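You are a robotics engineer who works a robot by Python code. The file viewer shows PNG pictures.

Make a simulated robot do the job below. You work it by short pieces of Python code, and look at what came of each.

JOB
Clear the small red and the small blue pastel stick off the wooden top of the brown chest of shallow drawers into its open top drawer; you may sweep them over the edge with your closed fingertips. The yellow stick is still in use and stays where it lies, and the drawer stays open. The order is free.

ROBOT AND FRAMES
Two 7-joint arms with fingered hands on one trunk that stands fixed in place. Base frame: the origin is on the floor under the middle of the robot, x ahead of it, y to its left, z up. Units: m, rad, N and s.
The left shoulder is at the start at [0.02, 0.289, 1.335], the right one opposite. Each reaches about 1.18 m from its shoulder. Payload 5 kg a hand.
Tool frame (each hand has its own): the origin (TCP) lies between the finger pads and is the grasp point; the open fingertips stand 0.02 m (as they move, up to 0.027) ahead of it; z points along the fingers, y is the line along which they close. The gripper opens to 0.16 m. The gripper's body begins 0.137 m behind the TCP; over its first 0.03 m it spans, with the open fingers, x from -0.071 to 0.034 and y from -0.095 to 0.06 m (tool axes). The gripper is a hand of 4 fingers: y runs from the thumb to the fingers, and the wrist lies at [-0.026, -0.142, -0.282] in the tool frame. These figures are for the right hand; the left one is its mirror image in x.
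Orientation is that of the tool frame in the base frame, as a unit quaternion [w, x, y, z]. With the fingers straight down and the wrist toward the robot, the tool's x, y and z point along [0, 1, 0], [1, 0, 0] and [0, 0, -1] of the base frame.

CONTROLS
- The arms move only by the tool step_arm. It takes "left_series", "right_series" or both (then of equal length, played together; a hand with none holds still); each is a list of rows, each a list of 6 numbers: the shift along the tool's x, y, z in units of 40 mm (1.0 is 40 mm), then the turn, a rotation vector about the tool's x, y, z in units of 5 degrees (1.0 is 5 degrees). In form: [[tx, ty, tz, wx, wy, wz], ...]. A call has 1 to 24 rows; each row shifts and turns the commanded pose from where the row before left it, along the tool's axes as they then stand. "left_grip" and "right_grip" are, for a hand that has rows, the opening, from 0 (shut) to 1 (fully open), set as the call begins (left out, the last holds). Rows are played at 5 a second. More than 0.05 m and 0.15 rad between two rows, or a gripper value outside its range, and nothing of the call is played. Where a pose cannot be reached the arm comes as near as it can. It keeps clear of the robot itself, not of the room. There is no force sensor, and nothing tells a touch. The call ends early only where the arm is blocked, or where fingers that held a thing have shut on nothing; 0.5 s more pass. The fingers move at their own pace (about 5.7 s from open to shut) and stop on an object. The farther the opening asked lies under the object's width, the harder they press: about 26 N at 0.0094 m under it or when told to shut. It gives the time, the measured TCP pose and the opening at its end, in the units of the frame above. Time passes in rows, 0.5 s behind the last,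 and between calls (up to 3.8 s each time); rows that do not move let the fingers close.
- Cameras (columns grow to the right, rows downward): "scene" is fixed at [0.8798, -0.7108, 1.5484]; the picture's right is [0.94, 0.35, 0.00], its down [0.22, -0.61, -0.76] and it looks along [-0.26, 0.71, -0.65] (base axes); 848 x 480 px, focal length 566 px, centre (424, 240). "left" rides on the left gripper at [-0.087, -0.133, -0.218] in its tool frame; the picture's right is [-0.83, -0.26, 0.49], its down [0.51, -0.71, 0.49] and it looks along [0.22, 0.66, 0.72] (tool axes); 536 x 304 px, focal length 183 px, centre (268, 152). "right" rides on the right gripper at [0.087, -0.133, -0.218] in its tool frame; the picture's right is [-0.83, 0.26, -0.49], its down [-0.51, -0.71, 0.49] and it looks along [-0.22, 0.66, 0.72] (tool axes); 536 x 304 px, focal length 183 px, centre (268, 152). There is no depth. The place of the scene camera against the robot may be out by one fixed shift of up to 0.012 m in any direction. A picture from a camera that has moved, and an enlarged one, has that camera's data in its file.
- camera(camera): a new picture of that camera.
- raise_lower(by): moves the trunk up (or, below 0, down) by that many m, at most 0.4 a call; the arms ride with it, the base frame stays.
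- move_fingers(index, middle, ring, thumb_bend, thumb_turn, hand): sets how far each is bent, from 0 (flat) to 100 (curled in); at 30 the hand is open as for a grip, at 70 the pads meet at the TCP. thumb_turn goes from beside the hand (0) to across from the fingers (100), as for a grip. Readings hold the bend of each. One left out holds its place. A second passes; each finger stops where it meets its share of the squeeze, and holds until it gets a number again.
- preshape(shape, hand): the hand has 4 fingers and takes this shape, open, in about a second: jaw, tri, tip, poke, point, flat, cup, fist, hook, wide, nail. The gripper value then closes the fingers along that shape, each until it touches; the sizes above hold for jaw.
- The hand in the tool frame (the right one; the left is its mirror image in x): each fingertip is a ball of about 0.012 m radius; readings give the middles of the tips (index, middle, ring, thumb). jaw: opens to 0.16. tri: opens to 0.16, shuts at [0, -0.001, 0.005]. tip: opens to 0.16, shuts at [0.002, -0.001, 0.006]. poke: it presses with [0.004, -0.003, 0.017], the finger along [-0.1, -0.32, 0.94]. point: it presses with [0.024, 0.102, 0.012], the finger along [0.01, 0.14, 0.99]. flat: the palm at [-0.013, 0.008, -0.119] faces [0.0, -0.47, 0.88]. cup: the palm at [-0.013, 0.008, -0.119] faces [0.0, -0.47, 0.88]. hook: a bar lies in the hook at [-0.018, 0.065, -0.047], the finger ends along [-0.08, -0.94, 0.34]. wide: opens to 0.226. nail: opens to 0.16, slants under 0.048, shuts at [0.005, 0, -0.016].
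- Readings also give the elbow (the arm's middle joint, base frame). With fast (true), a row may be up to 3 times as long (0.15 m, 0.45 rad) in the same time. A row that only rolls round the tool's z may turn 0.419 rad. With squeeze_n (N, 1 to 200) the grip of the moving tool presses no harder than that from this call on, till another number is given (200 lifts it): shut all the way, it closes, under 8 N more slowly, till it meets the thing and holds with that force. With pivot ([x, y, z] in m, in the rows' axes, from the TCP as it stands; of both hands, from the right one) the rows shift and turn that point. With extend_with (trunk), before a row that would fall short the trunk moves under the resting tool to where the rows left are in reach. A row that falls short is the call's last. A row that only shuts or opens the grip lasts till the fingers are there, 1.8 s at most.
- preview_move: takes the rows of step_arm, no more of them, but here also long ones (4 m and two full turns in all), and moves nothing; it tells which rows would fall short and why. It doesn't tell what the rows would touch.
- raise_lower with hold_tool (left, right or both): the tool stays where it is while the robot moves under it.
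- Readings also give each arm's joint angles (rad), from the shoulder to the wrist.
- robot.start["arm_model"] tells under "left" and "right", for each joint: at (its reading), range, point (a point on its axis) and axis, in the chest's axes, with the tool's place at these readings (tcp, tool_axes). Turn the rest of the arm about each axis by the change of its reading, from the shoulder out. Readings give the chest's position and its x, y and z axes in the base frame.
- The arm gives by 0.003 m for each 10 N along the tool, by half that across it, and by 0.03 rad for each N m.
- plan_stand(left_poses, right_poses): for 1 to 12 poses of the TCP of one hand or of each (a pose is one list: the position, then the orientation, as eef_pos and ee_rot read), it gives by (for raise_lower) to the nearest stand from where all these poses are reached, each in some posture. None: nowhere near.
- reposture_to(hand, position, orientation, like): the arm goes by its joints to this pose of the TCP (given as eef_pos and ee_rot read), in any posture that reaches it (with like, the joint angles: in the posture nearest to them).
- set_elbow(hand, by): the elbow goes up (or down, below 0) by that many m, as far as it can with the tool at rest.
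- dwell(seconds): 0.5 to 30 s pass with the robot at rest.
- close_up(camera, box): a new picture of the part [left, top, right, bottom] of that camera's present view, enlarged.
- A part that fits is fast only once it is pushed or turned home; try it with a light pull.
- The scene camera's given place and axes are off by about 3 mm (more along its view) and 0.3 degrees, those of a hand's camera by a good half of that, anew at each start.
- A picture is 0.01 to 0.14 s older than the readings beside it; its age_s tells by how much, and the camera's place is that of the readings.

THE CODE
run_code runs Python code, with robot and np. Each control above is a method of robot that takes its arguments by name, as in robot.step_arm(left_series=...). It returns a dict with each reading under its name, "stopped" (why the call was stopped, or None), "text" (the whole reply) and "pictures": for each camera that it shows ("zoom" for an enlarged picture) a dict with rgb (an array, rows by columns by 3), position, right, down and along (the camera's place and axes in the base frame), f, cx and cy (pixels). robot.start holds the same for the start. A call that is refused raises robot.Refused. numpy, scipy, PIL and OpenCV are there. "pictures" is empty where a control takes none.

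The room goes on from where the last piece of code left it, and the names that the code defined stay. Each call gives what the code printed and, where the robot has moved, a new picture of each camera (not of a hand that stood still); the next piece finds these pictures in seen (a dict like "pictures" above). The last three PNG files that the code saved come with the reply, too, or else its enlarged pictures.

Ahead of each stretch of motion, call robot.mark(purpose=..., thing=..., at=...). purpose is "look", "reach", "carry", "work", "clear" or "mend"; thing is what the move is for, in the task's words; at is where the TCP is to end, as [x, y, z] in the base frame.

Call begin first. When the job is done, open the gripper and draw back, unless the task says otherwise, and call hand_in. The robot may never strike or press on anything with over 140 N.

Request:
begin()

```text
The code runs in /workdir/runs/start0.
time_s: 0.0
left_eef_pos: [0.6922, 0.2655, 1.1323]
left_ee_rot: [-0.001, 0.707, 0.707, -0.001]
left_gripper_width: 0.1596
left_shape: jaw
left_bend: [30.0, 30.0, 30.0, 30.0, 97.0]
left_fingertips: [[-0.0113, 0.0905, 0.0055], [0.0194, 0.091, 0.0067], [0.048, 0.0929, -0.0004], [0.0, -0.0929, 0.0029]]
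left_joint angles: [2.676, 0.007, -0.003, 1.991, -0.023, -0.031, 0.014]
left_elbow: [0.2508, 0.291, 1.7173]
right_eef_pos: [0.6536, -0.3353, 1.1029]
right_ee_rot: [-0.001, 0.707, 0.708, -0.001]
right_gripper_width: 0.1595
right_shape: jaw
right_bend: [30.0, 30.0, 30.0, 30.0, 97.0]
right_fingertips: [[0.0108, 0.0909, 0.0042], [-0.0192, 0.0925, 0.0058], [-0.0481, 0.0929, 0.0], [0.0001, -0.0928, 0.0037]]
right_joint angles: [2.681, 0.15, -0.079, 2.096, -0.065, 0.073, -0.105]
right_elbow: [0.2465, -0.3597, 1.7167]
trunk travel left (down, up): [-0.337, 0.353]
chest position: [0.0096, -0.0001, 1.3354]
chest axes: [[1.0, 0.0, -0.0071], [0.0, 1.0, 0.0005], [0.0071, -0.0005, 1.0]]
at 0 s; pictures: scene, right, left
```

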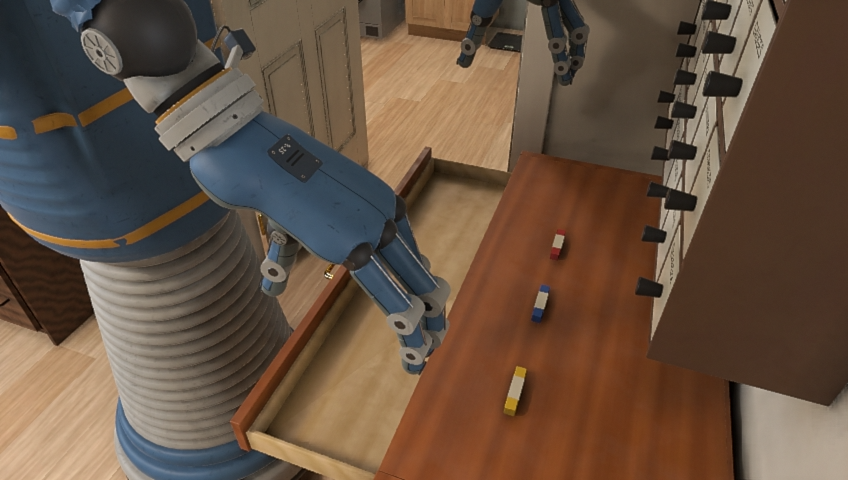

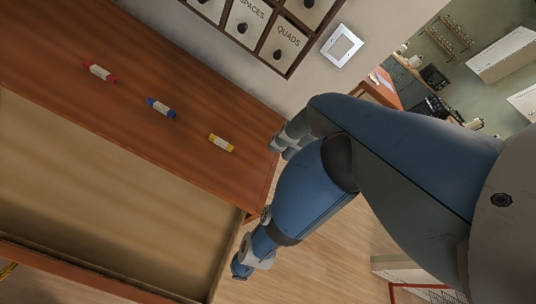

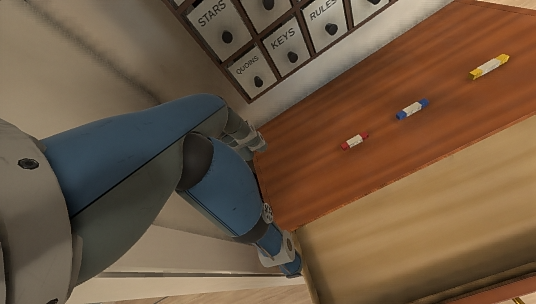

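```python
from PIL import Image
S=robot.start
print(S.keys())
for k,p in S['pictures'].items():
    print(k,{a:(np.round(b,4).tolist() if a!='rgb' else b.shape) for a,b in p.items()})
print(S['arm_model'])
z1=robot.close_up(camera='scene',box=[460,210,620,430])
print(z1['text'])
print({a:(np.round(b,4).tolist() if a!='rgb' else b.shape) for a,b in z1['pictures']['zoom'].items()})
z2=robot.close_up(camera='right',box=[70,50,250,170])
z3=robot.close_up(camera='left',box=[330,40,520,160])
```

```text
dict_keys(['stopped', 'text', 'time_s', 'left_eef_pos', 'left_ee_rot', 'left_gripper_width', 'left_shape', 'left_bend', 'left_fingertips', 'left_joint angles', 'left_elbow', 'right_eef_pos', 'right_ee_rot', 'right_gripper_width', 'right_shape', 'right_bend', 'right_fingertips', 'right_joint angles', 'right_elbow', 'trunk travel left (down, up)', 'chest position', 'chest axes', 'pictures', 'arm_model'])
scene {'position': [0.8798, -0.7108, 1.5484], 'right': [0.9383, 0.3459, 0.0], 'down': [0.224, -0.6075, -0.7621], 'along': [-0.2636, 0.715, -0.6475], 'f': 566.3, 'cx': 424.0, 'cy': 240.0, 'age_s': 0.071, 'rgb': (480, 848, 3)}
right {'position': [0.521, -0.2483, 1.3221], 'right': [0.26, -0.8351, 0.4847], 'down': [-0.7094, -0.5057, -0.4909], 'along': [0.655, -0.2162, -0.724], 'f': 182.6, 'cx': 268.0, 'cy': 152.0, 'age_s': 0.016, 'rgb': (304, 536, 3)}
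left {'position': [0.5573, 0.179, 1.3525], 'right': [-0.2583, -0.8341, -0.4872], 'down': [-0.711, 0.5056, -0.4887], 'along': [0.654, 0.2203, -0.7237], 'f': 182.6, 'cx': 268.0, 'cy': 152.0, 'age_s': 0.016, 'rgb': (304, 536, 3)}
{'left': {'at': [2.67472, 0.00716, -0.00262, 1.99194, -0.02234, -0.03107, 0.01466], 'range': [[-1.15192, 2.96706], [-0.40143, 2.56563], [-2.56563, 2.56563], [0.03491, 2.51327], [-2.86234, 2.86234], [-2.00713, 2.00713], [-3.00197, 3.00197]], 'point': [[0.0106, 0.2089, 0.0009], [0.0106, 0.2898, 0.0009], [0.0701, 0.2908, 0.1211], [0.24, 0.2933, 0.3862], [0.3508, 0.2934, 0.3064], [0.5295, 0.2932, 0.0899], [0.5631, 0.2932, 0.0464]], 'axis': [[0.0, -1.0, 0.0005], [-0.8962, 0.0002, 0.4437], [-0.4437, -0.0077, -0.8961], [-0.0056, 1.0, -0.0058], [-0.6364, 0.0009, 0.7714], [-0.0115, -0.9999, -0.0084], [-0.6121, 0.0005, 0.7908]], 'slides': [False, False, False, False, False, False, False], 'tcp': [0.6755, 0.2666, -0.1902], 'tool_axes': [[0.0, 1.0, -0.0006], [0.9999, 0.0, 0.0129], [0.0129, -0.0006, -0.9999]]}, 'right': {'at': [2.68117, 0.14992, -0.07871, 2.09631, -0.06493, 0.07261, -0.10437], 'range': [[-1.15192, 2.96706], [-0.40143, 2.56563], [-2.56563, 2.56563], [0.03491, 2.51327], [-2.86234, 2.86234], [-2.00713, 2.00713], [-3.00197, 3.00197]], 'point': [[0.0106, -0.2075, 0.0011], [0.0106, -0.2884, 0.0012], [0.0687, -0.3084, 0.1204], [0.2351, -0.3577, 0.3832], [0.3367, -0.3625, 0.2921], [0.4921, -0.3605, 0.0583], [0.5258, -0.3605, 0.0148]], 'axis': [[0.0, -1.0, 0.0005], [0.899, -0.0002, -0.438], [0.4331, -0.1489, 0.8889], [0.1359, 0.9858, 0.0989], [0.5536, 0.0073, -0.8328], [-0.0823, -0.9946, -0.0634], [0.6122, -0.0003, -0.7907]], 'slides': [False, False, False, False, False, False, False], 'tcp': [0.6382, -0.3342, -0.2218], 'tool_axes': [[-0.0001, 1.0, -0.0004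], [0.9999, 0.0001, 0.0131], [0.0131, -0.0004, -0.9999]]}}
2.18 times; it has an f, cx and cy of its own
{'position': [0.8798, -0.7108, 1.5484], 'right': [0.9383, 0.3459, 0.0], 'down': [0.224, -0.6075, -0.7621], 'along': [-0.2636, 0.715, -0.6475], 'f': 1235.7, 'cx': 170.9, 'cy': 65.5, 'age_s': 0.071, 'rgb': (480, 848, 3)}
at 0 s; pictures: 002_zoom.png, 003_zoom.png, 004_zoom.png
```

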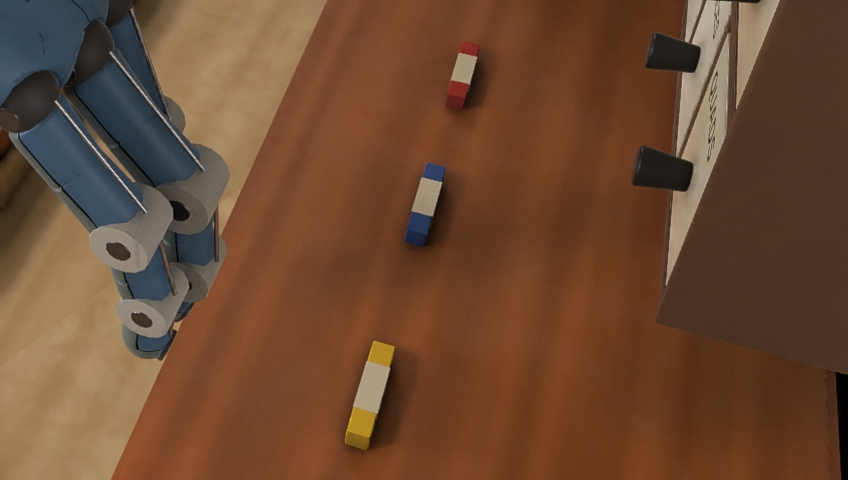

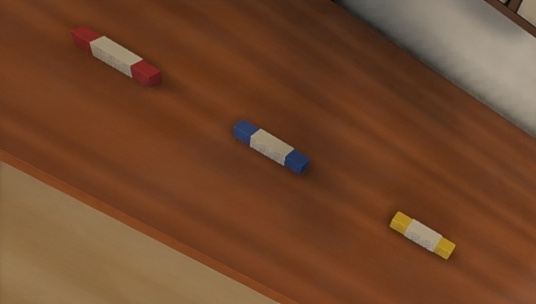

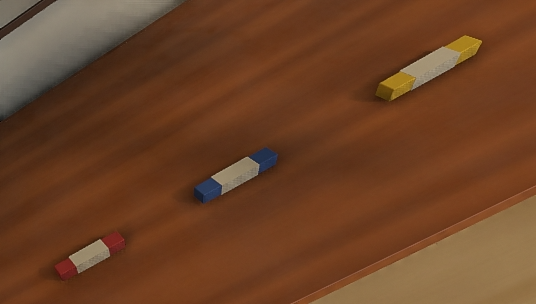

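```python
def ray(p,u,v):
    d=np.array(p['along'])+np.array(p['right'])*(u-p['cx'])/p['f']+np.array(p['down'])*(v-p['cy'])/p['f']
    return np.array(p['position']),d/np.linalg.norm(d)
def tri(obs):
    A=np.zeros((3,3));b=np.zeros(3);rs=[]
    for p,u,v in obs:
        o,d=ray(p,u,v);M=np.eye(3)-np.outer(d,d);A+=M;b+=M@o;rs.append((o,M))
    x=np.linalg.solve(A,b)
    return np.round(x,4),[round(float(np.linalg.norm(M@(x-o))),4) for o,M in rs]
def onz(p,u,v,z):
    o,d=ray(p,u,v);return np.round(o+d*(z-o[2])/d[2],4)
def proj(p,x):
    d=np.array(x)-np.array(p['position']);a=d@np.array(p['along'])
    return np.array([p['cx']+p['f']*(d@np.array(p['right']))/a,p['cy']+p['f']*(d@np.array(p['down']))/a])
Z1,Z2,Z3=[z['pictures']['zoom'] for z in (z1,z2,z3)]
P=S['pictures']
print('red',tri([(Z1,464,68),(Z2,116,52),(Z3,88,252)]))
print('blue',tri([(Z1,427,197),(Z2,272,143),(Z3,234,171)]))
print('yel',tri([(Z1,371,387),(Z2,424,232),(Z3,433,63)]))
for k in P:
    im=Image.fromarray(P[k]['rgb']); im.resize((im.width*2,im.height*2) if k=='scene' else (im.width*3,im.height*3),Image.LANCZOS).save(k+'_big.png')
```

```text
red (array([0.838 , 0.0816, 0.9085]), [0.0052, 0.0066, 0.0024])
blue (array([ 0.8386, -0.0694,  0.9077]), [0.0048, 0.0063, 0.0029])
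yel (array([ 0.8377, -0.2418,  0.9077]), [0.0041, 0.0062, 0.0041])
at 0 s; pictures: scene_big.png, right_big.png, left_big.png
```

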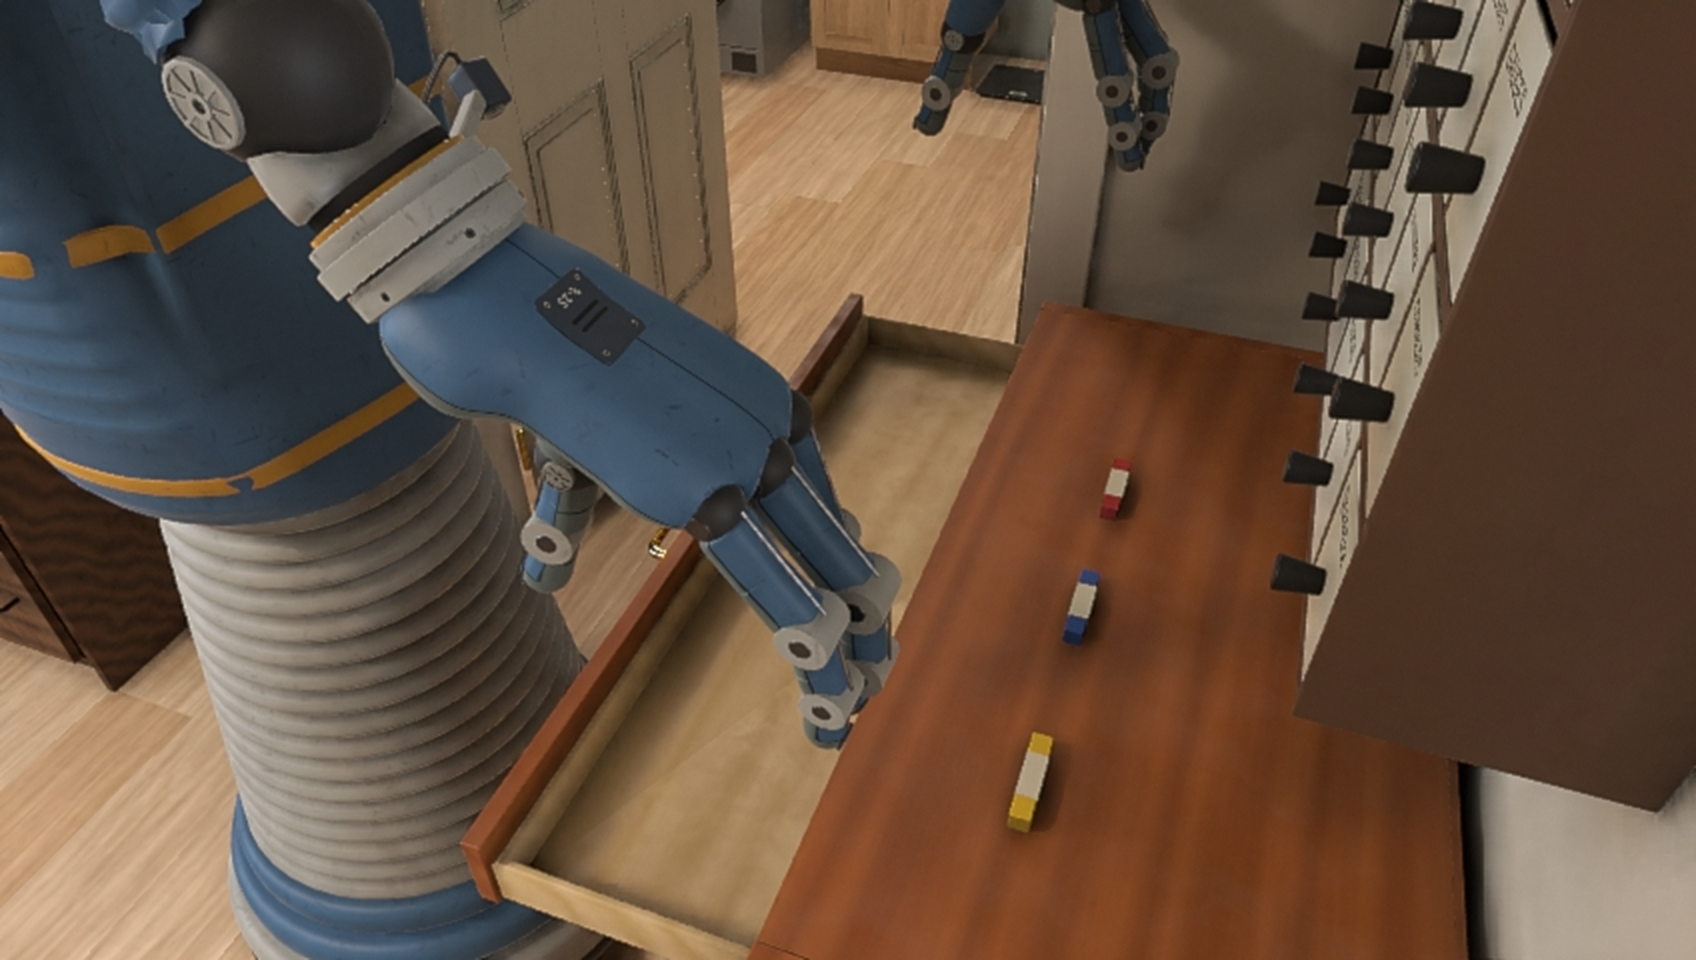

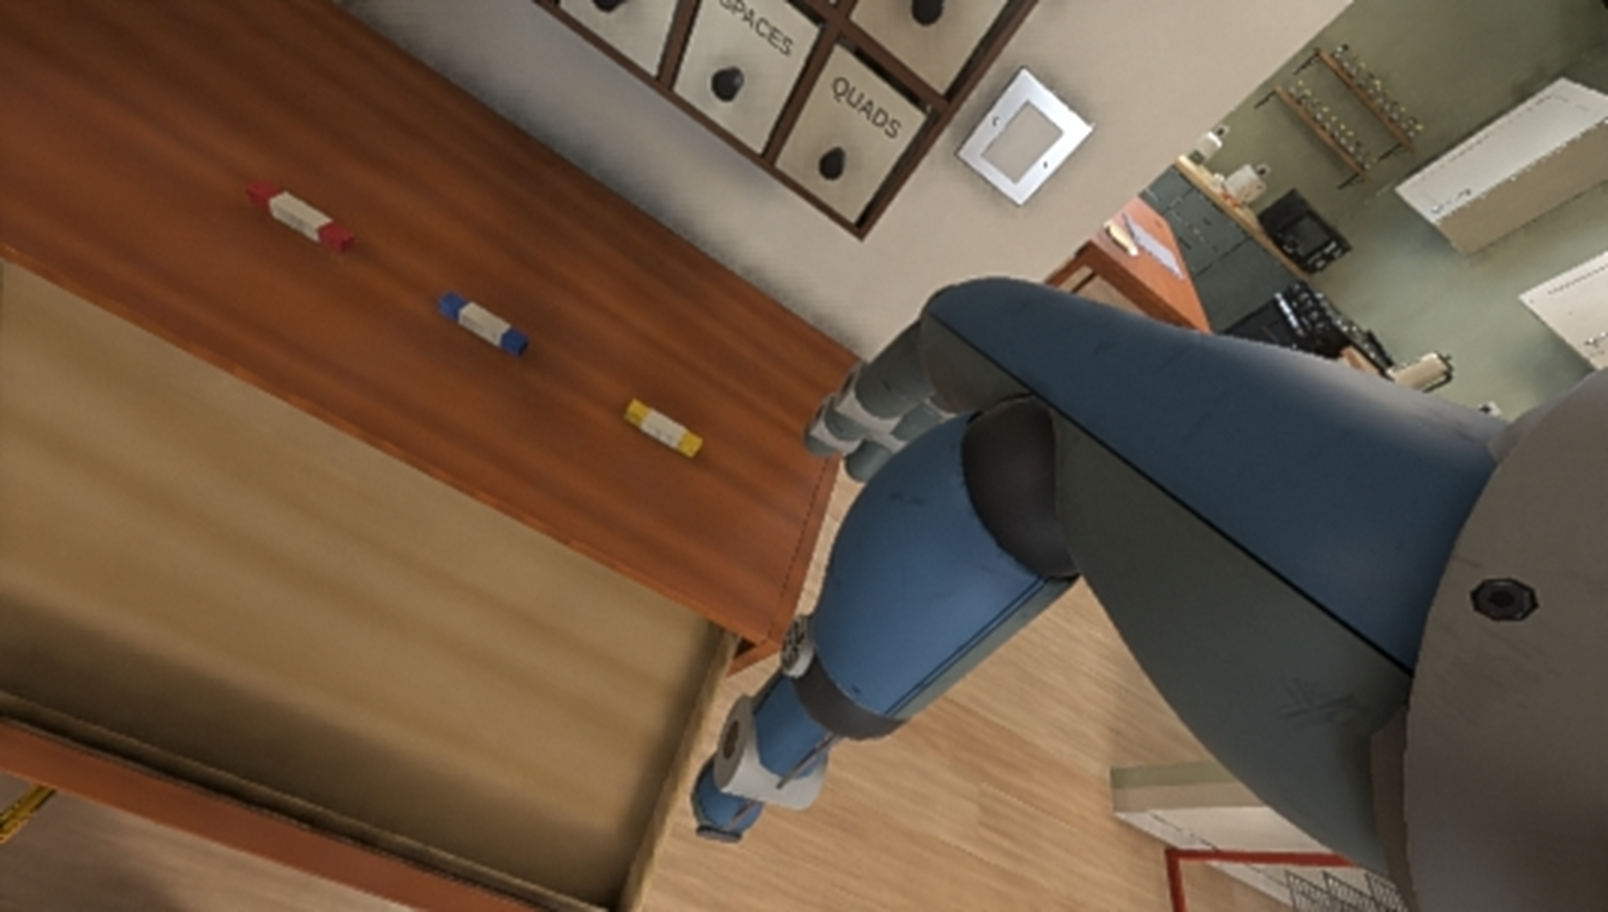

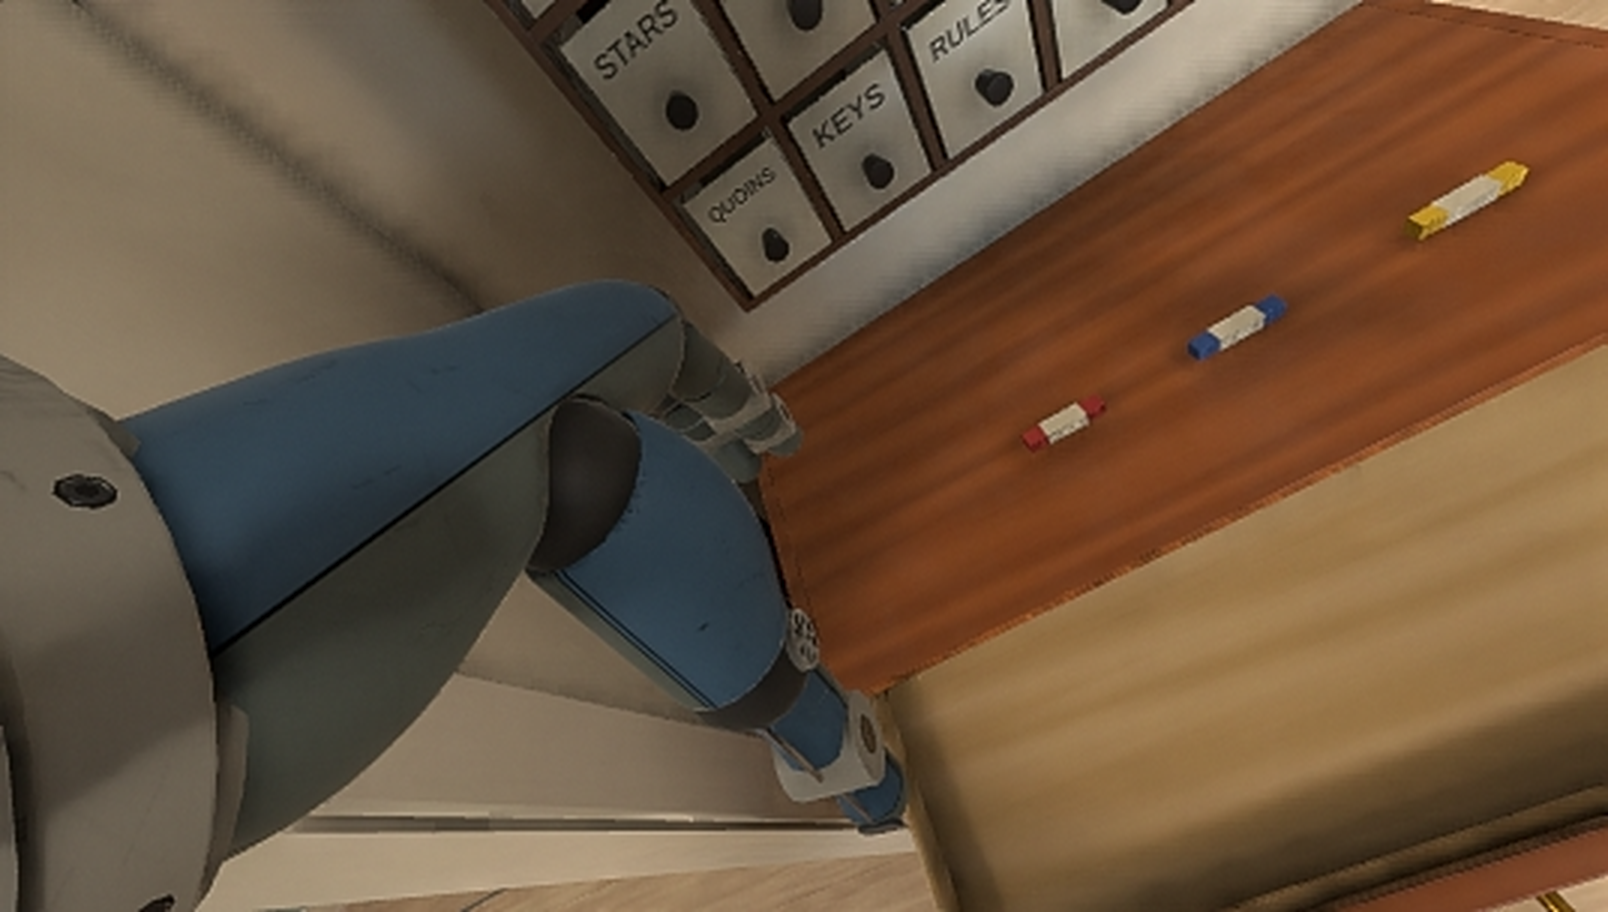

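```python
print('red',tri([(Z2,116,52),(Z3,88,252)]))
print('blue',tri([(Z2,272,143),(Z3,234,171)]))
print('yel',tri([(Z2,424,232),(Z3,433,63)]))
def zoom(cam,c,w):
    H=P[cam]['rgb'].shape; h=w*H[0]/H[1]
    return robot.close_up(camera=cam,box=[c[0]-w/2,c[1]-h/2,c[0]+w/2,c[1]+h/2])['pictures']['zoom']
ZZ={}
for n,x in dict(red=[0.838,0.0816,0.905],blue=[0.8386,-0.0694,0.905],yel=[0.8377,-0.2418,0.905]).items():
    can=Image.new('RGB',(848+536,608))
    for cam,off in (('scene',(0,0)),('right',(848,0)),('left',(848,304))):
        ZZ[n,cam]=zoom(cam,proj(P[cam],x),140 if cam=='scene' else 60)
        can.paste(Image.fromarray(ZZ[n,cam]['rgb']),off)
    can.save(n+'.png')
```

```text
red (array([0.8315, 0.0814, 0.9188]), [0.0001, 0.0001])
blue (array([ 0.8322, -0.0669,  0.9177]), [0.0001, 0.0001])
yel (array([ 0.83  , -0.236 ,  0.9188]), [0.0007, 0.0007])
at 0 s; pictures: red.png, blue.png, yel.png
```

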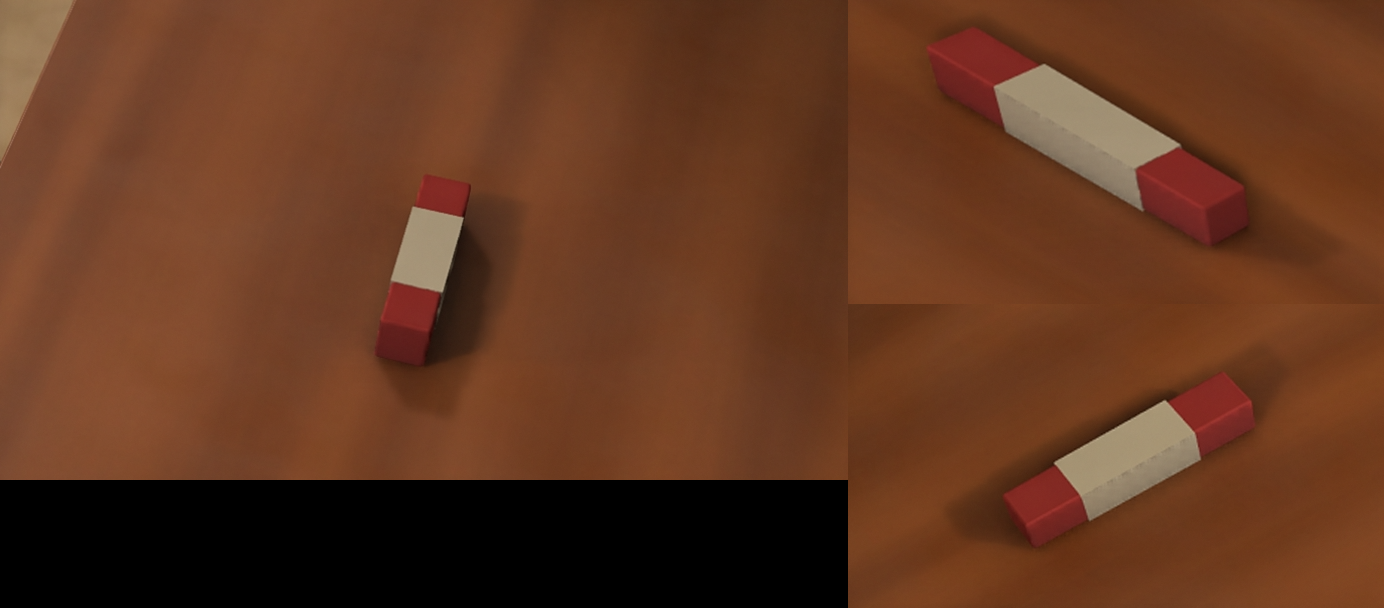

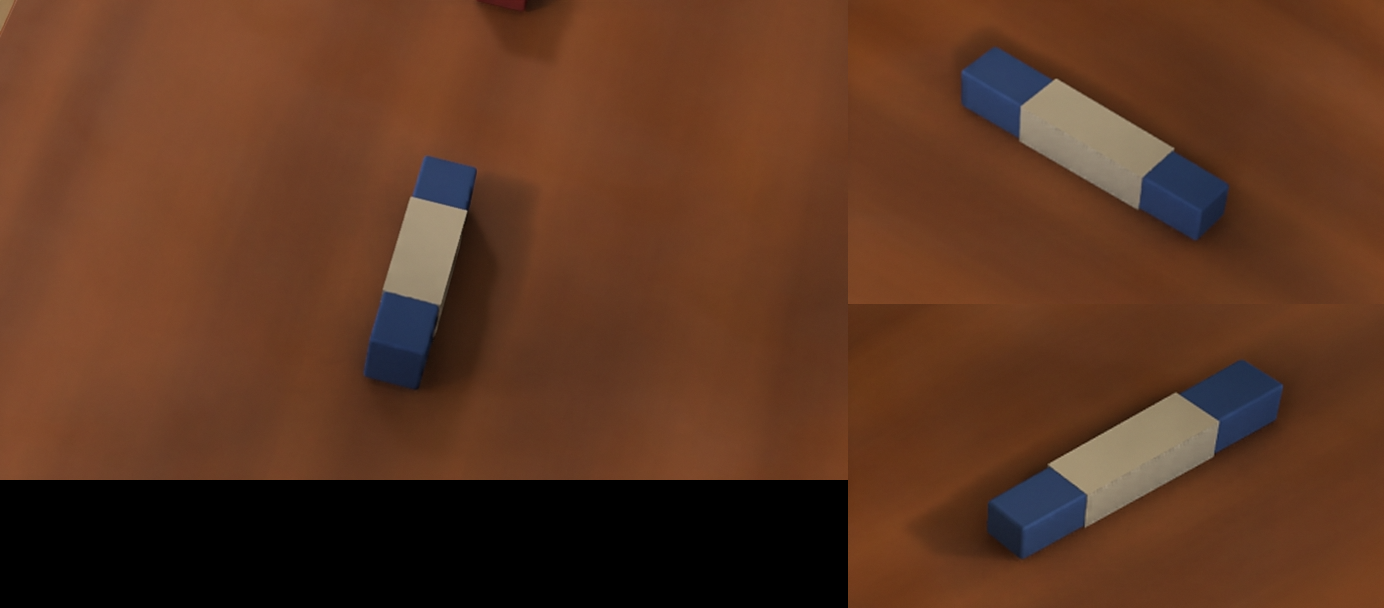

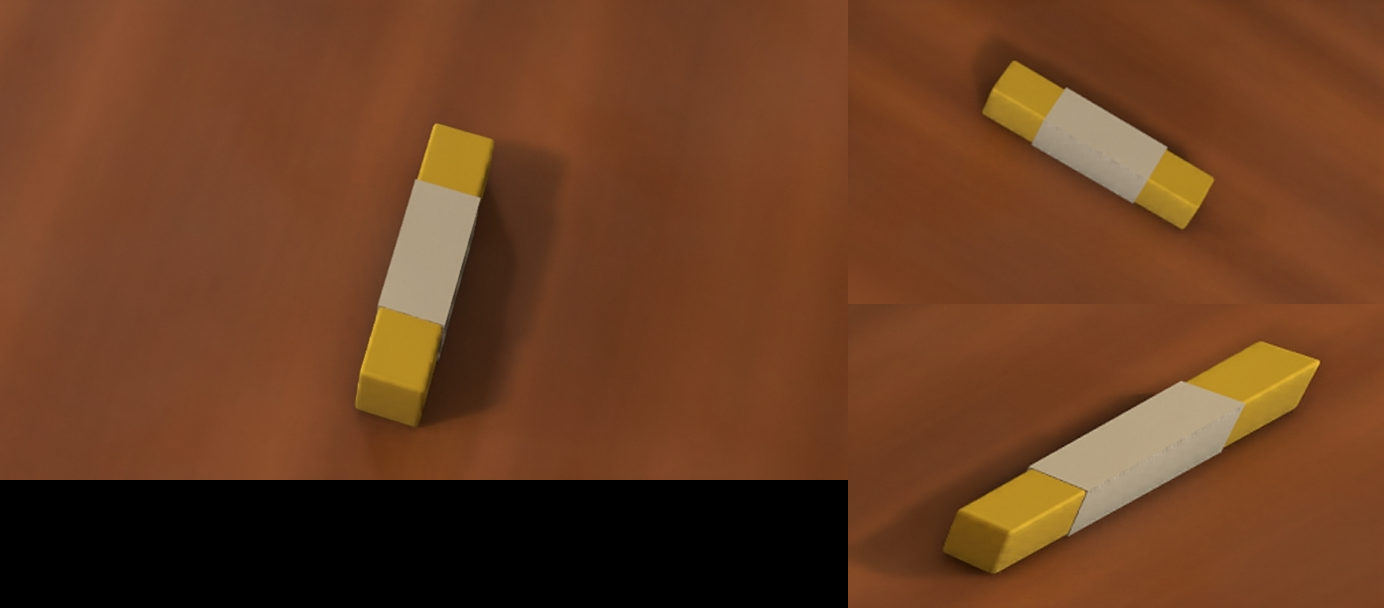

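```python
C={'red':[((413,207),(995,87),(1081,497)),((463,217),(1044,64),(1055,463)),((391,281),(1137,170),(1195,433)),((442,292),(1181,146),(1166,400)),(None,(1005,130),(1089,520)),(None,(1144,211),(1200,459)),((424,175),(928,47),(1029,523)),((382,321),(1206,208),(1252,402))],
'blue':[((410,197),(1021,106),(1087,495)),((467,210),(1056,79),(1048,464)),((383,291),(1142,180),(1218,422)),((440,305),(1174,149),(1177,393)),(None,(1020,140),(1086,527)),(None,(1138,209),(1214,453)),((426,156),(962,71),(1022,527)),((370,341),(1201,210),(1283,385))],
'yel':[((415,179),(1045,118),(1087,491)),((480,198),(1066,87),(1029,467)),((378,306),(1148,177),(1244,404)),((444,325),(1167,148),(1183,381)),(None,(1032,144),(1069,536)),(None,(1135,203),(1222,451))]}
pairs=[]
for n,L in C.items():
    print(n)
    for s,r,l in L:
        o=[(ZZ[n,'right'],r[0]-848,r[1]),(ZZ[n,'left'],l[0]-848,l[1]-304)]
        a=tri(o)
        b=tri(o+[(ZZ[n,'scene'],*s)]) if s else None
        print(a,b)
        if s: pairs.append((a[0],ray(ZZ[n,'scene'],*s)))
A=np.zeros((3,3));b=np.zeros(3)
for x,(o,d) in pairs:
    M=np.eye(3)-np.outer(d,d);A+=M;b+=M@(x-o)
print('shift',np.linalg.solve(A+0.05*np.eye(3),b))
zt=0.907
sc,R_,L_=P['scene'],P['right'],P['left']
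print('edge R',[onz(R_,u/3,v/3,zt) for u,v in [(0,245),(400,450),(770,640)]])
print('edge L',[onz(L_,u/3,v/3,zt) for u,v in [(880,685),(1300,478),(1605,335)]])
print('edge S',[onz(sc,u/2,v/2,zt) for u,v in [(1042,306),(750,955)]])
print('cab corner R',tri([(sc,1295/2,714/2),(R_,862/3,239/3)]))
print('knob QUADS',tri([(sc,1275/2,572/2),(R_,832/3,166/3)]))
print('knob SPACES',tri([(sc,1287/2,466/2),(R_,724/3,86/3)]))
print('drawer front corner',tri([(sc,519/2,866/2),(R_,612/3,908/3)]))
```

```text
red
(array([0.8245, 0.0991, 0.9187]), [0.0013, 0.0013]) (array([0.8309, 0.0995, 0.9083]), [0.0068, 0.0025, 0.0053])
(array([0.8386, 0.0989, 0.9192]), [0.0013, 0.0013]) (array([0.8454, 0.0993, 0.9087]), [0.0069, 0.0026, 0.0052])
(array([0.8249, 0.064 , 0.9183]), [0.0011, 0.0011]) (array([0.831 , 0.0638, 0.9083]), [0.0065, 0.0025, 0.0051])
(array([0.8389, 0.064 , 0.9186]), [0.001, 0.001]) (array([0.8454, 0.0638, 0.9085]), [0.0066, 0.0025, 0.0051])
(array([0.8242, 0.099 , 0.9056]), [0.0011, 0.0011]) None
(array([0.8248, 0.0642, 0.9045]), [0.001, 0.001]) None
(array([0.8246, 0.115 , 0.9194]), [0.001, 0.001]) (array([0.8312, 0.1157, 0.9084]), [0.0071, 0.0024, 0.0056])
(array([0.8253, 0.047 , 0.918 ]), [0.0014, 0.0014]) (array([0.8316, 0.0465, 0.9077]), [0.0068, 0.0028, 0.0051])
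blue
(array([ 0.8249, -0.0498,  0.9181]), [0.0007, 0.0007]) (array([ 0.831 , -0.0519,  0.9083]), [0.0064, 0.0028, 0.0049])
(array([ 0.8393, -0.05  ,  0.9182]), [0.0006, 0.0006]) (array([ 0.8457, -0.0521,  0.9085]), [0.0062, 0.0028, 0.0047])
(array([ 0.8252, -0.0849,  0.9171]), [0.0002, 0.0002]) (array([ 0.8312, -0.0875,  0.9077]), [0.0059, 0.0029, 0.0044])
(array([ 0.8393, -0.0849,  0.9179]), [0.0006, 0.0006]) (array([ 0.8457, -0.0876,  0.9082]), [0.0062, 0.003, 0.0046])
(array([ 0.8246, -0.0501,  0.9045]), [0.0008, 0.0008]) None
(array([ 0.8248, -0.0851,  0.9048]), [0.0001, 0.0001]) None
(array([ 0.8257, -0.0329,  0.918 ]), [0.0004, 0.0004]) (array([ 0.8319, -0.0348,  0.9079]), [0.0065, 0.0027, 0.005])
(array([ 0.8256, -0.1018,  0.9176]), [0.0005, 0.0005]) (array([ 0.8318, -0.1048,  0.9076]), [0.0063, 0.003, 0.0047])
yel
(array([ 0.8257, -0.2193,  0.9173]), [0.0003, 0.0003]) (array([ 0.8315, -0.224 ,  0.908 ]), [0.0055, 0.003, 0.0038])
(array([ 0.8399, -0.2193,  0.9173]), [0.0002, 0.0002]) (array([ 0.8463, -0.2241,  0.9079]), [0.0055, 0.0031, 0.0038])
(array([ 0.8257, -0.2539,  0.9175]), [0.0003, 0.0003]) (array([ 0.8318, -0.2595,  0.9078]), [0.0055, 0.0031, 0.0037])
(array([ 0.8398, -0.2545,  0.9171]), [0.0, 0.0]) (array([ 0.8462, -0.2597,  0.9078]), [0.0052, 0.0032, 0.0034])
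(array([ 0.8252, -0.2194,  0.9033]), [0.0002, 0.0002]) None
(array([ 0.8257, -0.2548,  0.9029]), [0.0001, 0.0001]) None
shift [-0.00769771  0.01013883  0.00845974]
edge R [array([0.7031, 0.1528, 0.907 ]), array([ 0.7027, -0.092 ,  0.907 ]), array([ 0.7019, -0.3993,  0.907 ])]
edge L [array([0.7009, 0.3204, 0.907 ]), array([ 0.7046, -0.0146,  0.907 ]), array([ 0.7027, -0.1937,  0.907 ])]
edge S [array([0.7138, 0.3383, 0.907 ]), array([ 0.7134, -0.4254,  0.907 ])]
cab corner R (array([ 0.9675, -0.2992,  1.0973]), [0.0038, 0.0038])
knob QUADS (array([ 0.9438, -0.2472,  1.1406]), [0.0041, 0.0041])
knob SPACES (array([ 0.9435, -0.1552,  1.1398]), [0.0043, 0.0043])
drawer front corner (array([ 0.5111, -0.3817,  0.8178]), [0.0019, 0.0019])
at 0 s; pictures: none, as the robot has not moved
```

```python
from scipy.spatial.transform import Rotation as Rot, Slerp
def q2R(q): return Rot.from_quat([q[1],q[2],q[3],q[0]])
def R2q(R):
    q=R.as_quat(); return [q[3],q[0],q[1],q[2]]
def rows_from(p,R,poses):
    rows=[];p=np.array(p,float)
    for pp,RR in poses:
        rows.append([float(v) for v in np.r_[R.inv().apply(pp-p)/0.04,(R.inv()*RR).as_rotvec()/np.radians(5)]]);p=np.array(pp);R=RR
    return rows
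def bez(ctrl,t):
    c=[np.array(x,float) for x in ctrl]
    while len(c)>1: c=[a*(1-t)+b*t for a,b in zip(c[:-1],c[1:])]
    return c[0]
def path(ctrl,R0,R1,n):
    sl=Slerp([0,1],Rot.concatenate([R0,R1]));out=[]
    for i in range(1,n+1):
        t=i/n;s=min(1,3*t*t-2*t**3);out.append((bez(ctrl,s),sl(s)))
    return out
Rdown=Rot.from_matrix(np.array([[0,1,0],[1,0,0],[0,0,-1]]).T)
Rs=Rot.from_euler('y',-15,degrees=True)*Rot.from_euler('z',65,degrees=True)*Rdown
print(Rs.as_matrix().T.round(3))
tips=np.array([[0.011,0.012,0.006],[-0.019,0.012,0.006],[-0.048,0.013,0],[0,-0.014,0.005]])
print(Rs.apply(tips).round(4),'wrist',Rs.apply([-0.026,-0.142,-0.282]).round(3),'cam',Rs.apply([0.087,-0.133,-0.218]).round(3))
p0=np.array(S['right_eef_pos']);R0=q2R(S['right_ee_rot'])
hov=np.array([0.862,-0.0685,0.96])
app=path([p0,[0.77,-0.16,1.02],hov],R0,Rs,24)
box=np.array([[x,y,z] for x in(-0.071,0.034) for y in(-0.095,0.06) for z in(-0.137,-0.167)])
for p,R in app[3::4]:
    w=p+R.apply(box);i=w[:,0].argmax();print(p.round(3),w[i].round(3))
rows=rows_from(p0,R0,app)
print(robot.preview_move(right_series=rows)['text'])
key=[(hov,Rs)]+[(np.array(x),Rs) for x in ([0.872,-0.0685,0.924],[0.69,-0.0685,0.924],[0.862,0.08,0.96],[0.872,0.08,0.924],[0.69,0.08,0.924])]
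print(robot.preview_move(right_series=rows_from(p0,R0,key))['text'])
```

```text
[[-0.875  0.423 -0.235]
 [ 0.408  0.906  0.109]
 [ 0.259  0.    -0.966]]
[[-0.0032  0.0155 -0.0071]
 [ 0.0231  0.0028 -0.    ]
 [ 0.0473 -0.0085  0.0127]
 [-0.0044 -0.0127 -0.0064]] wrist [-0.108 -0.14   0.263] cam [-0.187 -0.084  0.176]
[ 0.671 -0.31   1.091] [ 0.734 -0.374  1.229]
[ 0.712 -0.25   1.061] [ 0.781 -0.297  1.205]
[ 0.764 -0.181  1.026] [ 0.834 -0.203  1.174]
[ 0.813 -0.122  0.993] [ 0.877 -0.12   1.145]
[ 0.848 -0.083  0.969] [ 0.904 -0.064  1.124]
[ 0.862 -0.068  0.96 ] [ 0.913 -0.044  1.116]
every row is in reach
right fingertips at the last pose, as now bent (base frame): [[0.89, 0.019, 0.964], [0.917, 0.007, 0.971], [0.941, -0.004, 0.983], [0.824, -0.152, 0.949]]
every row is in reach
right fingertips at the last pose, as now bent (base frame): [[0.719, 0.167, 0.928], [0.746, 0.156, 0.934], [0.77, 0.144, 0.947], [0.653, -0.004, 0.912]]
at 0 s; pictures: scene
```

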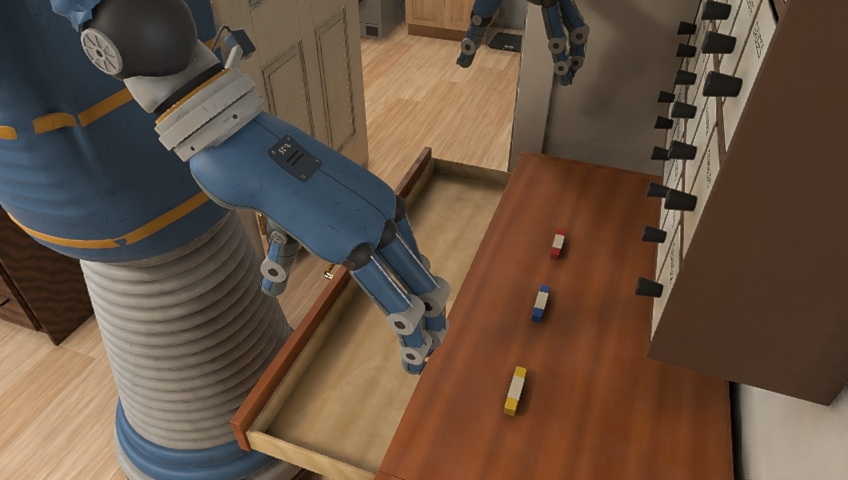

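```python
robot.mark(purpose='reach',thing='small blue pastel stick',at=[0.872,-0.0685,0.925])
r=robot.step_arm(right_series=rows,right_grip=0)
cmd=(hov.copy(),Rs)
print(r['text'])
```

```text
time_s: 6.4
left_eef_pos: [0.6922, 0.266, 1.1323]
left_ee_rot: [-0.001, 0.707, 0.707, -0.001]
left_gripper_width: 0.1596
left_shape: jaw
left_bend: [30.0, 30.0, 30.0, 30.0, 97.0]
left_fingertips: [[-0.0113, 0.0905, 0.0055], [0.0194, 0.091, 0.0067], [0.048, 0.0929, -0.0004], [0.0, -0.0929, 0.0029]]
left_joint angles: [2.679, 0.007, -0.003, 1.997, -0.023, -0.031, 0.016]
left_elbow: [0.249, 0.2915, 1.7206]
right_eef_pos: [0.8621, -0.0667, 0.9603]
right_ee_rot: [0.128, 0.217, 0.967, 0.032]
right_gripper_width: 0.0001
right_shape: jaw
right_bend: [71.0, 71.0, 71.0, 71.0, 100.0]
right_fingertips: [[0.0114, 0.0086, 0.0063], [-0.0191, 0.0056, 0.0047], [-0.0493, 0.0091, -0.0002], [-0.0001, -0.0081, 0.0039]]
right_joint angles: [1.815, 0.363, 0.848, 1.271, -0.693, -0.298, -0.864]
right_elbow: [0.4366, -0.4223, 1.4203]
right joints allow a turn about the tool's z of: [1.047, -0.873]
trunk travel left (down, up): [-0.337, 0.353]
chest position: [0.0119, 0.0005, 1.3338]
chest axes: [[1.0, 0.0, -0.0085], [0.0, 1.0, -0.0001], [0.0085, 0.0001, 1.0]]
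at 6 s; pictures: scene, right
```

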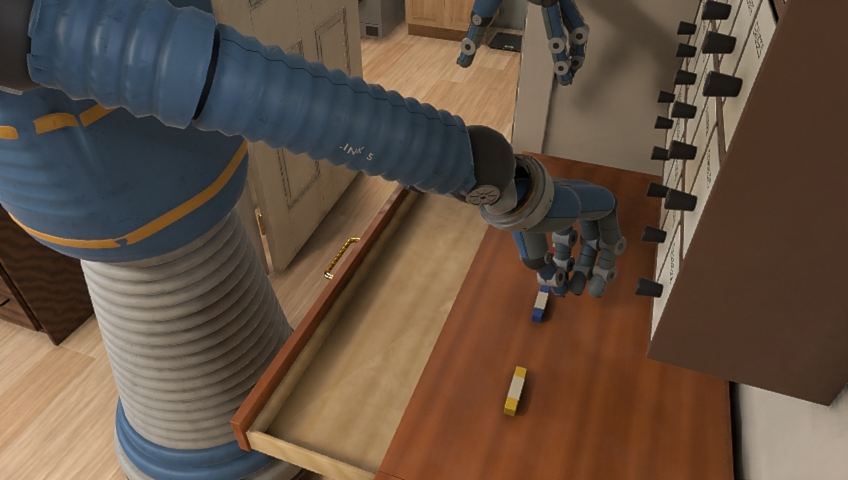

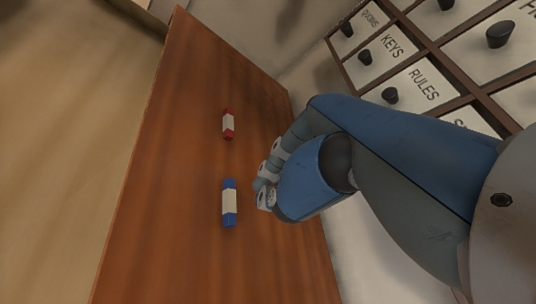

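```python
P0=P; P=dict(P0); P.update(seen)
H={}
can=Image.new('RGB',(1072,608))
for n,x,off,w in (('blue',[0.833,-0.068,0.912],(0,0),100),('red',[0.833,0.0815,0.912],(536,0),80),('tips',[0.85,-0.068,0.94],(0,304),150)):
    H[n]=zoom('right',proj(P['right'],x),w);can.paste(Image.fromarray(H[n]['rgb']),off)
H['l']=zoom('left',proj(P['left'],[0.85,-0.068,0.94]),90);can.paste(Image.fromarray(H['l']['rgb']),(536,304))
can.resize((1608,912),Image.LANCZOS).save('a.png')
H['s']=zoom('scene',(565,280),160);Image.fromarray(H['s']['rgb']).save('b.png')
print({a:np.round(b,4).tolist() for a,b in H['blue'].items() if a!='rgb'})
```

```text
{'position': [0.6745, -0.1508, 1.1367], 'right': [0.7075, -0.1253, 0.6955], 'down': [0.2789, -0.8547, -0.4378], 'along': [0.6493, 0.5036, -0.5698], 'f': 977.5, 'cx': 463.4, 'cy': -105.4, 'age_s': 0.021}
at 6 s; pictures: a.png, b.png
```

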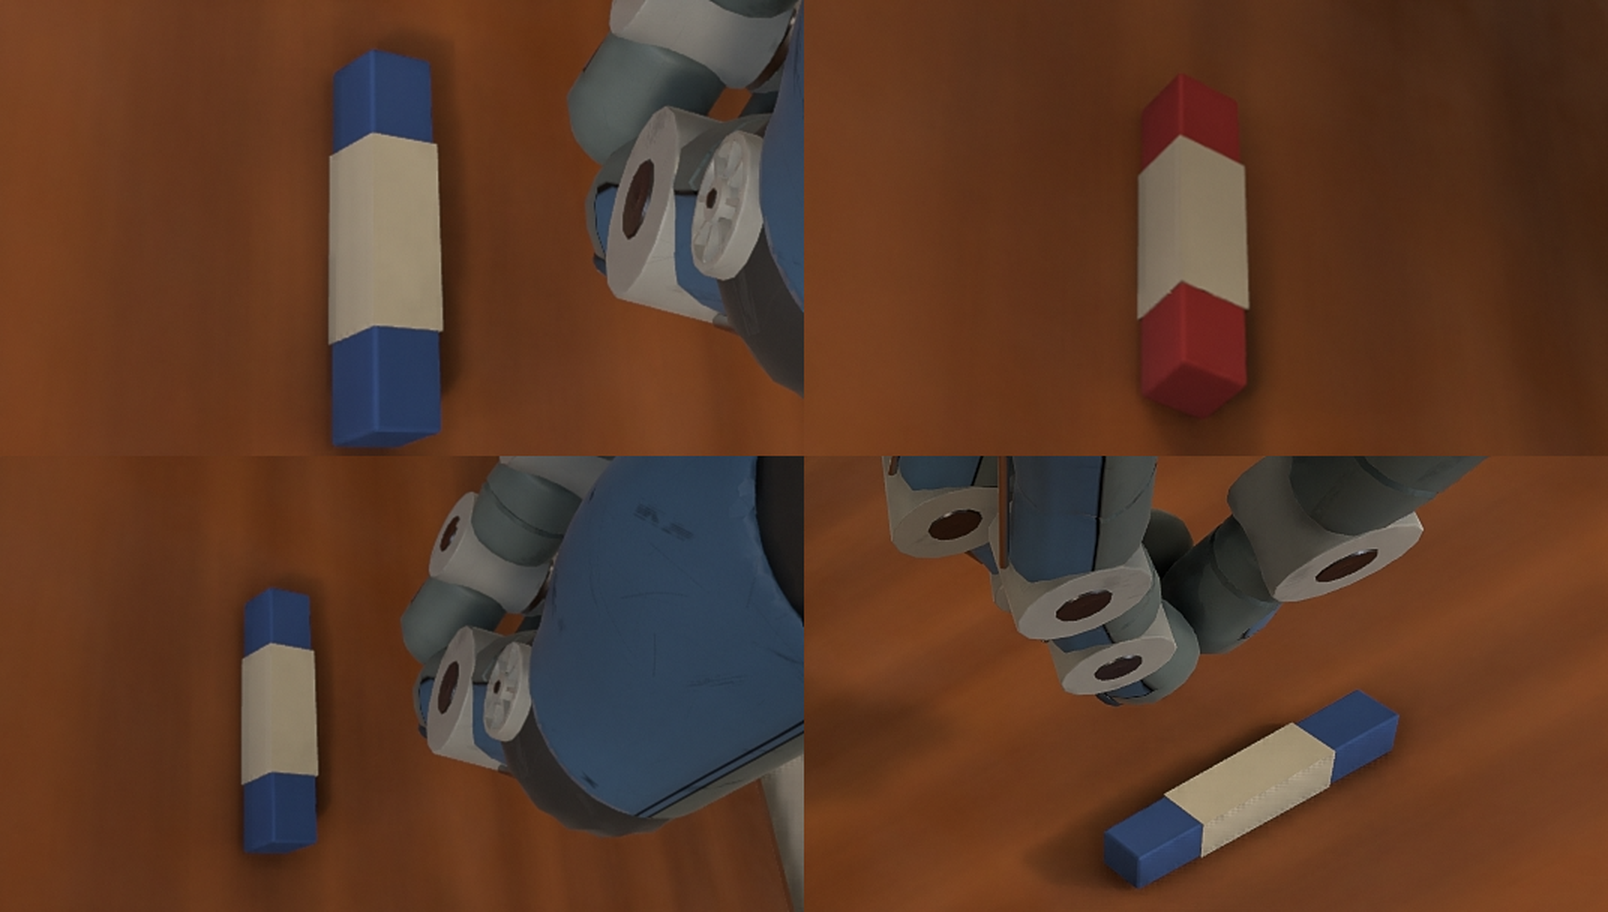

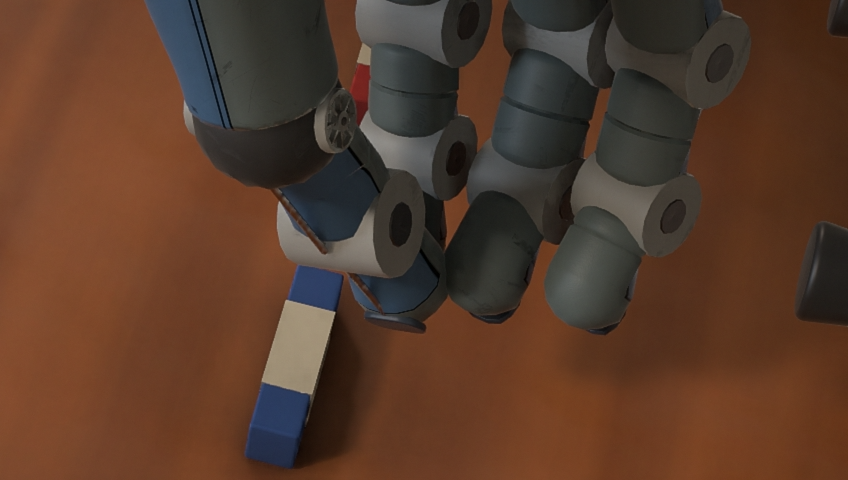

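```python
from scipy.optimize import least_squares
N={'blue':[(374,133),(437,143),(375,326),(443,331),(330,156),(329,345)],'red':[(1181,135),(1244,166),(1183,282),(1249,310),(1139,175),(1138,320)]}
obs=[];names=[];X0=[]
for n in ('red','blue','yel'):
    for i in range(6):
        s,rr,l=C[n][i];k=len(names);names.append((n,i))
        o=[(k,'r',0,ZZ[n,'right'],rr[0]-848,rr[1]),(k,'l',1,ZZ[n,'left'],l[0]-848,l[1]-304)]
        if s:o.append((k,'s',2,ZZ[n,'scene'],*s))
        if n in N:
            u,v=N[n][i];o.append((k,'r',3,H[n],u/1.5-(536 if n=='red' else 0),v/1.5))
            print(n,i,'R+R',tri([o[0][3:],o[-1][3:]]),'L+R',tri([o[1][3:],o[-1][3:]]))
        obs+=o;X0.append(tri([x[3:] for x in o])[0])
ci={'r':0,'l':1,'s':2}
def res(v):
    m=v[:18].reshape(3,6);w=v[18:42].reshape(4,6);X=v[42:].reshape(-1,3);out=[]
    for k,c,j,p,u,vv in obs:
        A=np.array([p['right'],p['down'],p['along']]);e=m[ci[c]]+w[j]
        d=A@(X[k]-np.array(p['position']))+e[:3];d=d+np.cross(e[3:],d)
        out+=[(p['cx']+p['f']*d[0]/d[2]-u)/1.5,(p['cy']+p['f']*d[1]/d[2]-vv)/1.5]
    sg=np.array([[.0015]*3+[.002]*3,[.0015]*3+[.002]*3,[.007]*3+[.004]*3])
    return np.r_[out,(m/sg).ravel(),(w/np.array([.0006]*3+[.0015]*3)).ravel()]
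sol=least_squares(res,np.r_[np.zeros(42),np.ravel(X0)],x_scale=0.001)
X=sol.x[42:].reshape(-1,3);sd=np.sqrt(np.diag(np.linalg.inv(sol.jac.T@sol.jac)))[42:].reshape(-1,3)
print(sol.cost,sol.x[:42].reshape(-1,6).round(4))
for n,x,s in zip(names,X,sd):print(n,x.round(4),s.round(4))
Rm=q2R(r['right_ee_rot']);print((np.array(r['right_eef_pos'])+Rm.apply(r['right_fingertips'])).round(4),(Rs.inv()*Rm).as_rotvec())
```

```text
red 0 R+R (array([0.8308, 0.1058, 0.9101]), [0.0014, 0.0014]) L+R (array([0.8255, 0.0986, 0.9151]), [0.0002, 0.0002])
red 1 R+R (array([0.8474, 0.1081, 0.9079]), [0.0014, 0.0014]) L+R (array([0.8399, 0.0984, 0.9152]), [0.0002, 0.0002])
red 2 R+R (array([0.8315, 0.0705, 0.9089]), [0.0015, 0.0015]) L+R (array([0.8258, 0.0634, 0.9148]), [0.0, 0.0])
red 3 R+R (array([0.8492, 0.0739, 0.9051]), [0.0013, 0.0013]) L+R (array([0.8402, 0.0633, 0.9149]), [0.0, 0.0])
red 4 R+R (array([0.831 , 0.1064, 0.8953]), [0.0017, 0.0017]) L+R (array([0.8254, 0.0984, 0.9013]), [0.0001, 0.0001])
red 5 R+R (array([0.8302, 0.0693, 0.8961]), [0.0017, 0.0017]) L+R (array([0.8257, 0.0635, 0.9007]), [0.0002, 0.0002])
blue 0 R+R (array([ 0.7906, -0.0735,  0.9652]), [0.0008, 0.0008]) L+R (array([ 0.8261, -0.0514,  0.9143]), [0.0004, 0.0004])
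blue 1 R+R (array([ 0.7864, -0.0834,  0.9862]), [0.0001, 0.0001]) L+R (array([ 0.8403, -0.0514,  0.9148]), [0.0005, 0.0005])
blue 2 R+R (array([ 0.8065, -0.095 ,  0.9421]), [0.0001, 0.0001]) L+R (array([ 0.8264, -0.0867,  0.9137]), [0.0006, 0.0006])
blue 3 R+R (array([ 0.817 , -0.0961,  0.946 ]), [0.0007, 0.0007]) L+R (array([ 0.8405, -0.0868,  0.9141]), [0.0005, 0.0005])
blue 4 R+R (array([ 0.7963, -0.0697,  0.9451]), [0.0006, 0.0006]) L+R (array([ 0.8254, -0.0515,  0.9008]), [0.0005, 0.0005])
blue 5 R+R (array([ 0.8049, -0.0956,  0.932 ]), [0.0002, 0.0002]) L+R (array([ 0.8257, -0.0869,  0.9009]), [0.0011, 0.0011])
11.508924718560223 [[-0.001  -0.0005 -0.0012  0.0003 -0.0005  0.0025]
 [ 0.0004  0.0006 -0.     -0.0009  0.0002 -0.0016]
 [ 0.0015  0.007  -0.0051 -0.0029  0.0006  0.0003]
 [-0.0002 -0.0003 -0.0001  0.0007 -0.0006  0.0006]
 [ 0.0001  0.0001 -0.     -0.0005  0.0001 -0.0009]
 [ 0.      0.0001 -0.     -0.0004  0.0001  0.    ]
 [-0.      0.0002 -0.0001 -0.0006  0.0004  0.0008]]
('red', 0) [0.827  0.0984 0.9149] [0.0014 0.0013 0.002 ]
('red', 1) [0.8413 0.0982 0.9152] [0.0015 0.0013 0.002 ]
('red', 2) [0.8271 0.0631 0.9148] [0.0014 0.0012 0.002 ]
('red', 3) [0.8414 0.0631 0.915 ] [0.0015 0.0012 0.002 ]
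('red', 4) [0.8267 0.0983 0.9013] [0.0014 0.0013 0.0021]
('red', 5) [0.8271 0.0633 0.9007] [0.0014 0.0012 0.002 ]
('blue', 0) [ 0.8269 -0.0515  0.9148] [0.0014 0.001  0.0019]
('blue', 1) [ 0.8414 -0.0516  0.915 ] [0.0015 0.001  0.0019]
('blue', 2) [ 0.827  -0.0867  0.9143] [0.0014 0.001  0.002 ]
('blue', 3) [ 0.8414 -0.0868  0.9148] [0.0015 0.001  0.002 ]
('blue', 4) [ 0.8265 -0.0517  0.9012] [0.0014 0.001  0.002 ]
('blue', 5) [ 0.8266 -0.0869  0.9014] [0.0015 0.001  0.002 ]
('yel', 0) [ 0.8271 -0.2216  0.9147] [0.0015 0.0011 0.0021]
('yel', 1) [ 0.8416 -0.2217  0.9147] [0.0016 0.0011 0.0021]
('yel', 2) [ 0.8273 -0.2568  0.9146] [0.0015 0.0012 0.0021]
('yel', 3) [ 0.8414 -0.2569  0.9147] [0.0016 0.0012 0.0021]
('yel', 4) [ 0.8269 -0.2219  0.9005] [0.0016 0.0012 0.0022]
('yel', 5) [ 0.8273 -0.2574  0.9002] [0.0016 0.0012 0.0022]
[[ 0.8573 -0.054   0.9526]
 [ 0.8823 -0.0698  0.9609]
 [ 0.9088 -0.0796  0.9731]
 [ 0.8599 -0.074   0.9556]] [-0.00694129  0.000133    0.00599912]
at 6 s; pictures: none, as the robot has not moved
```

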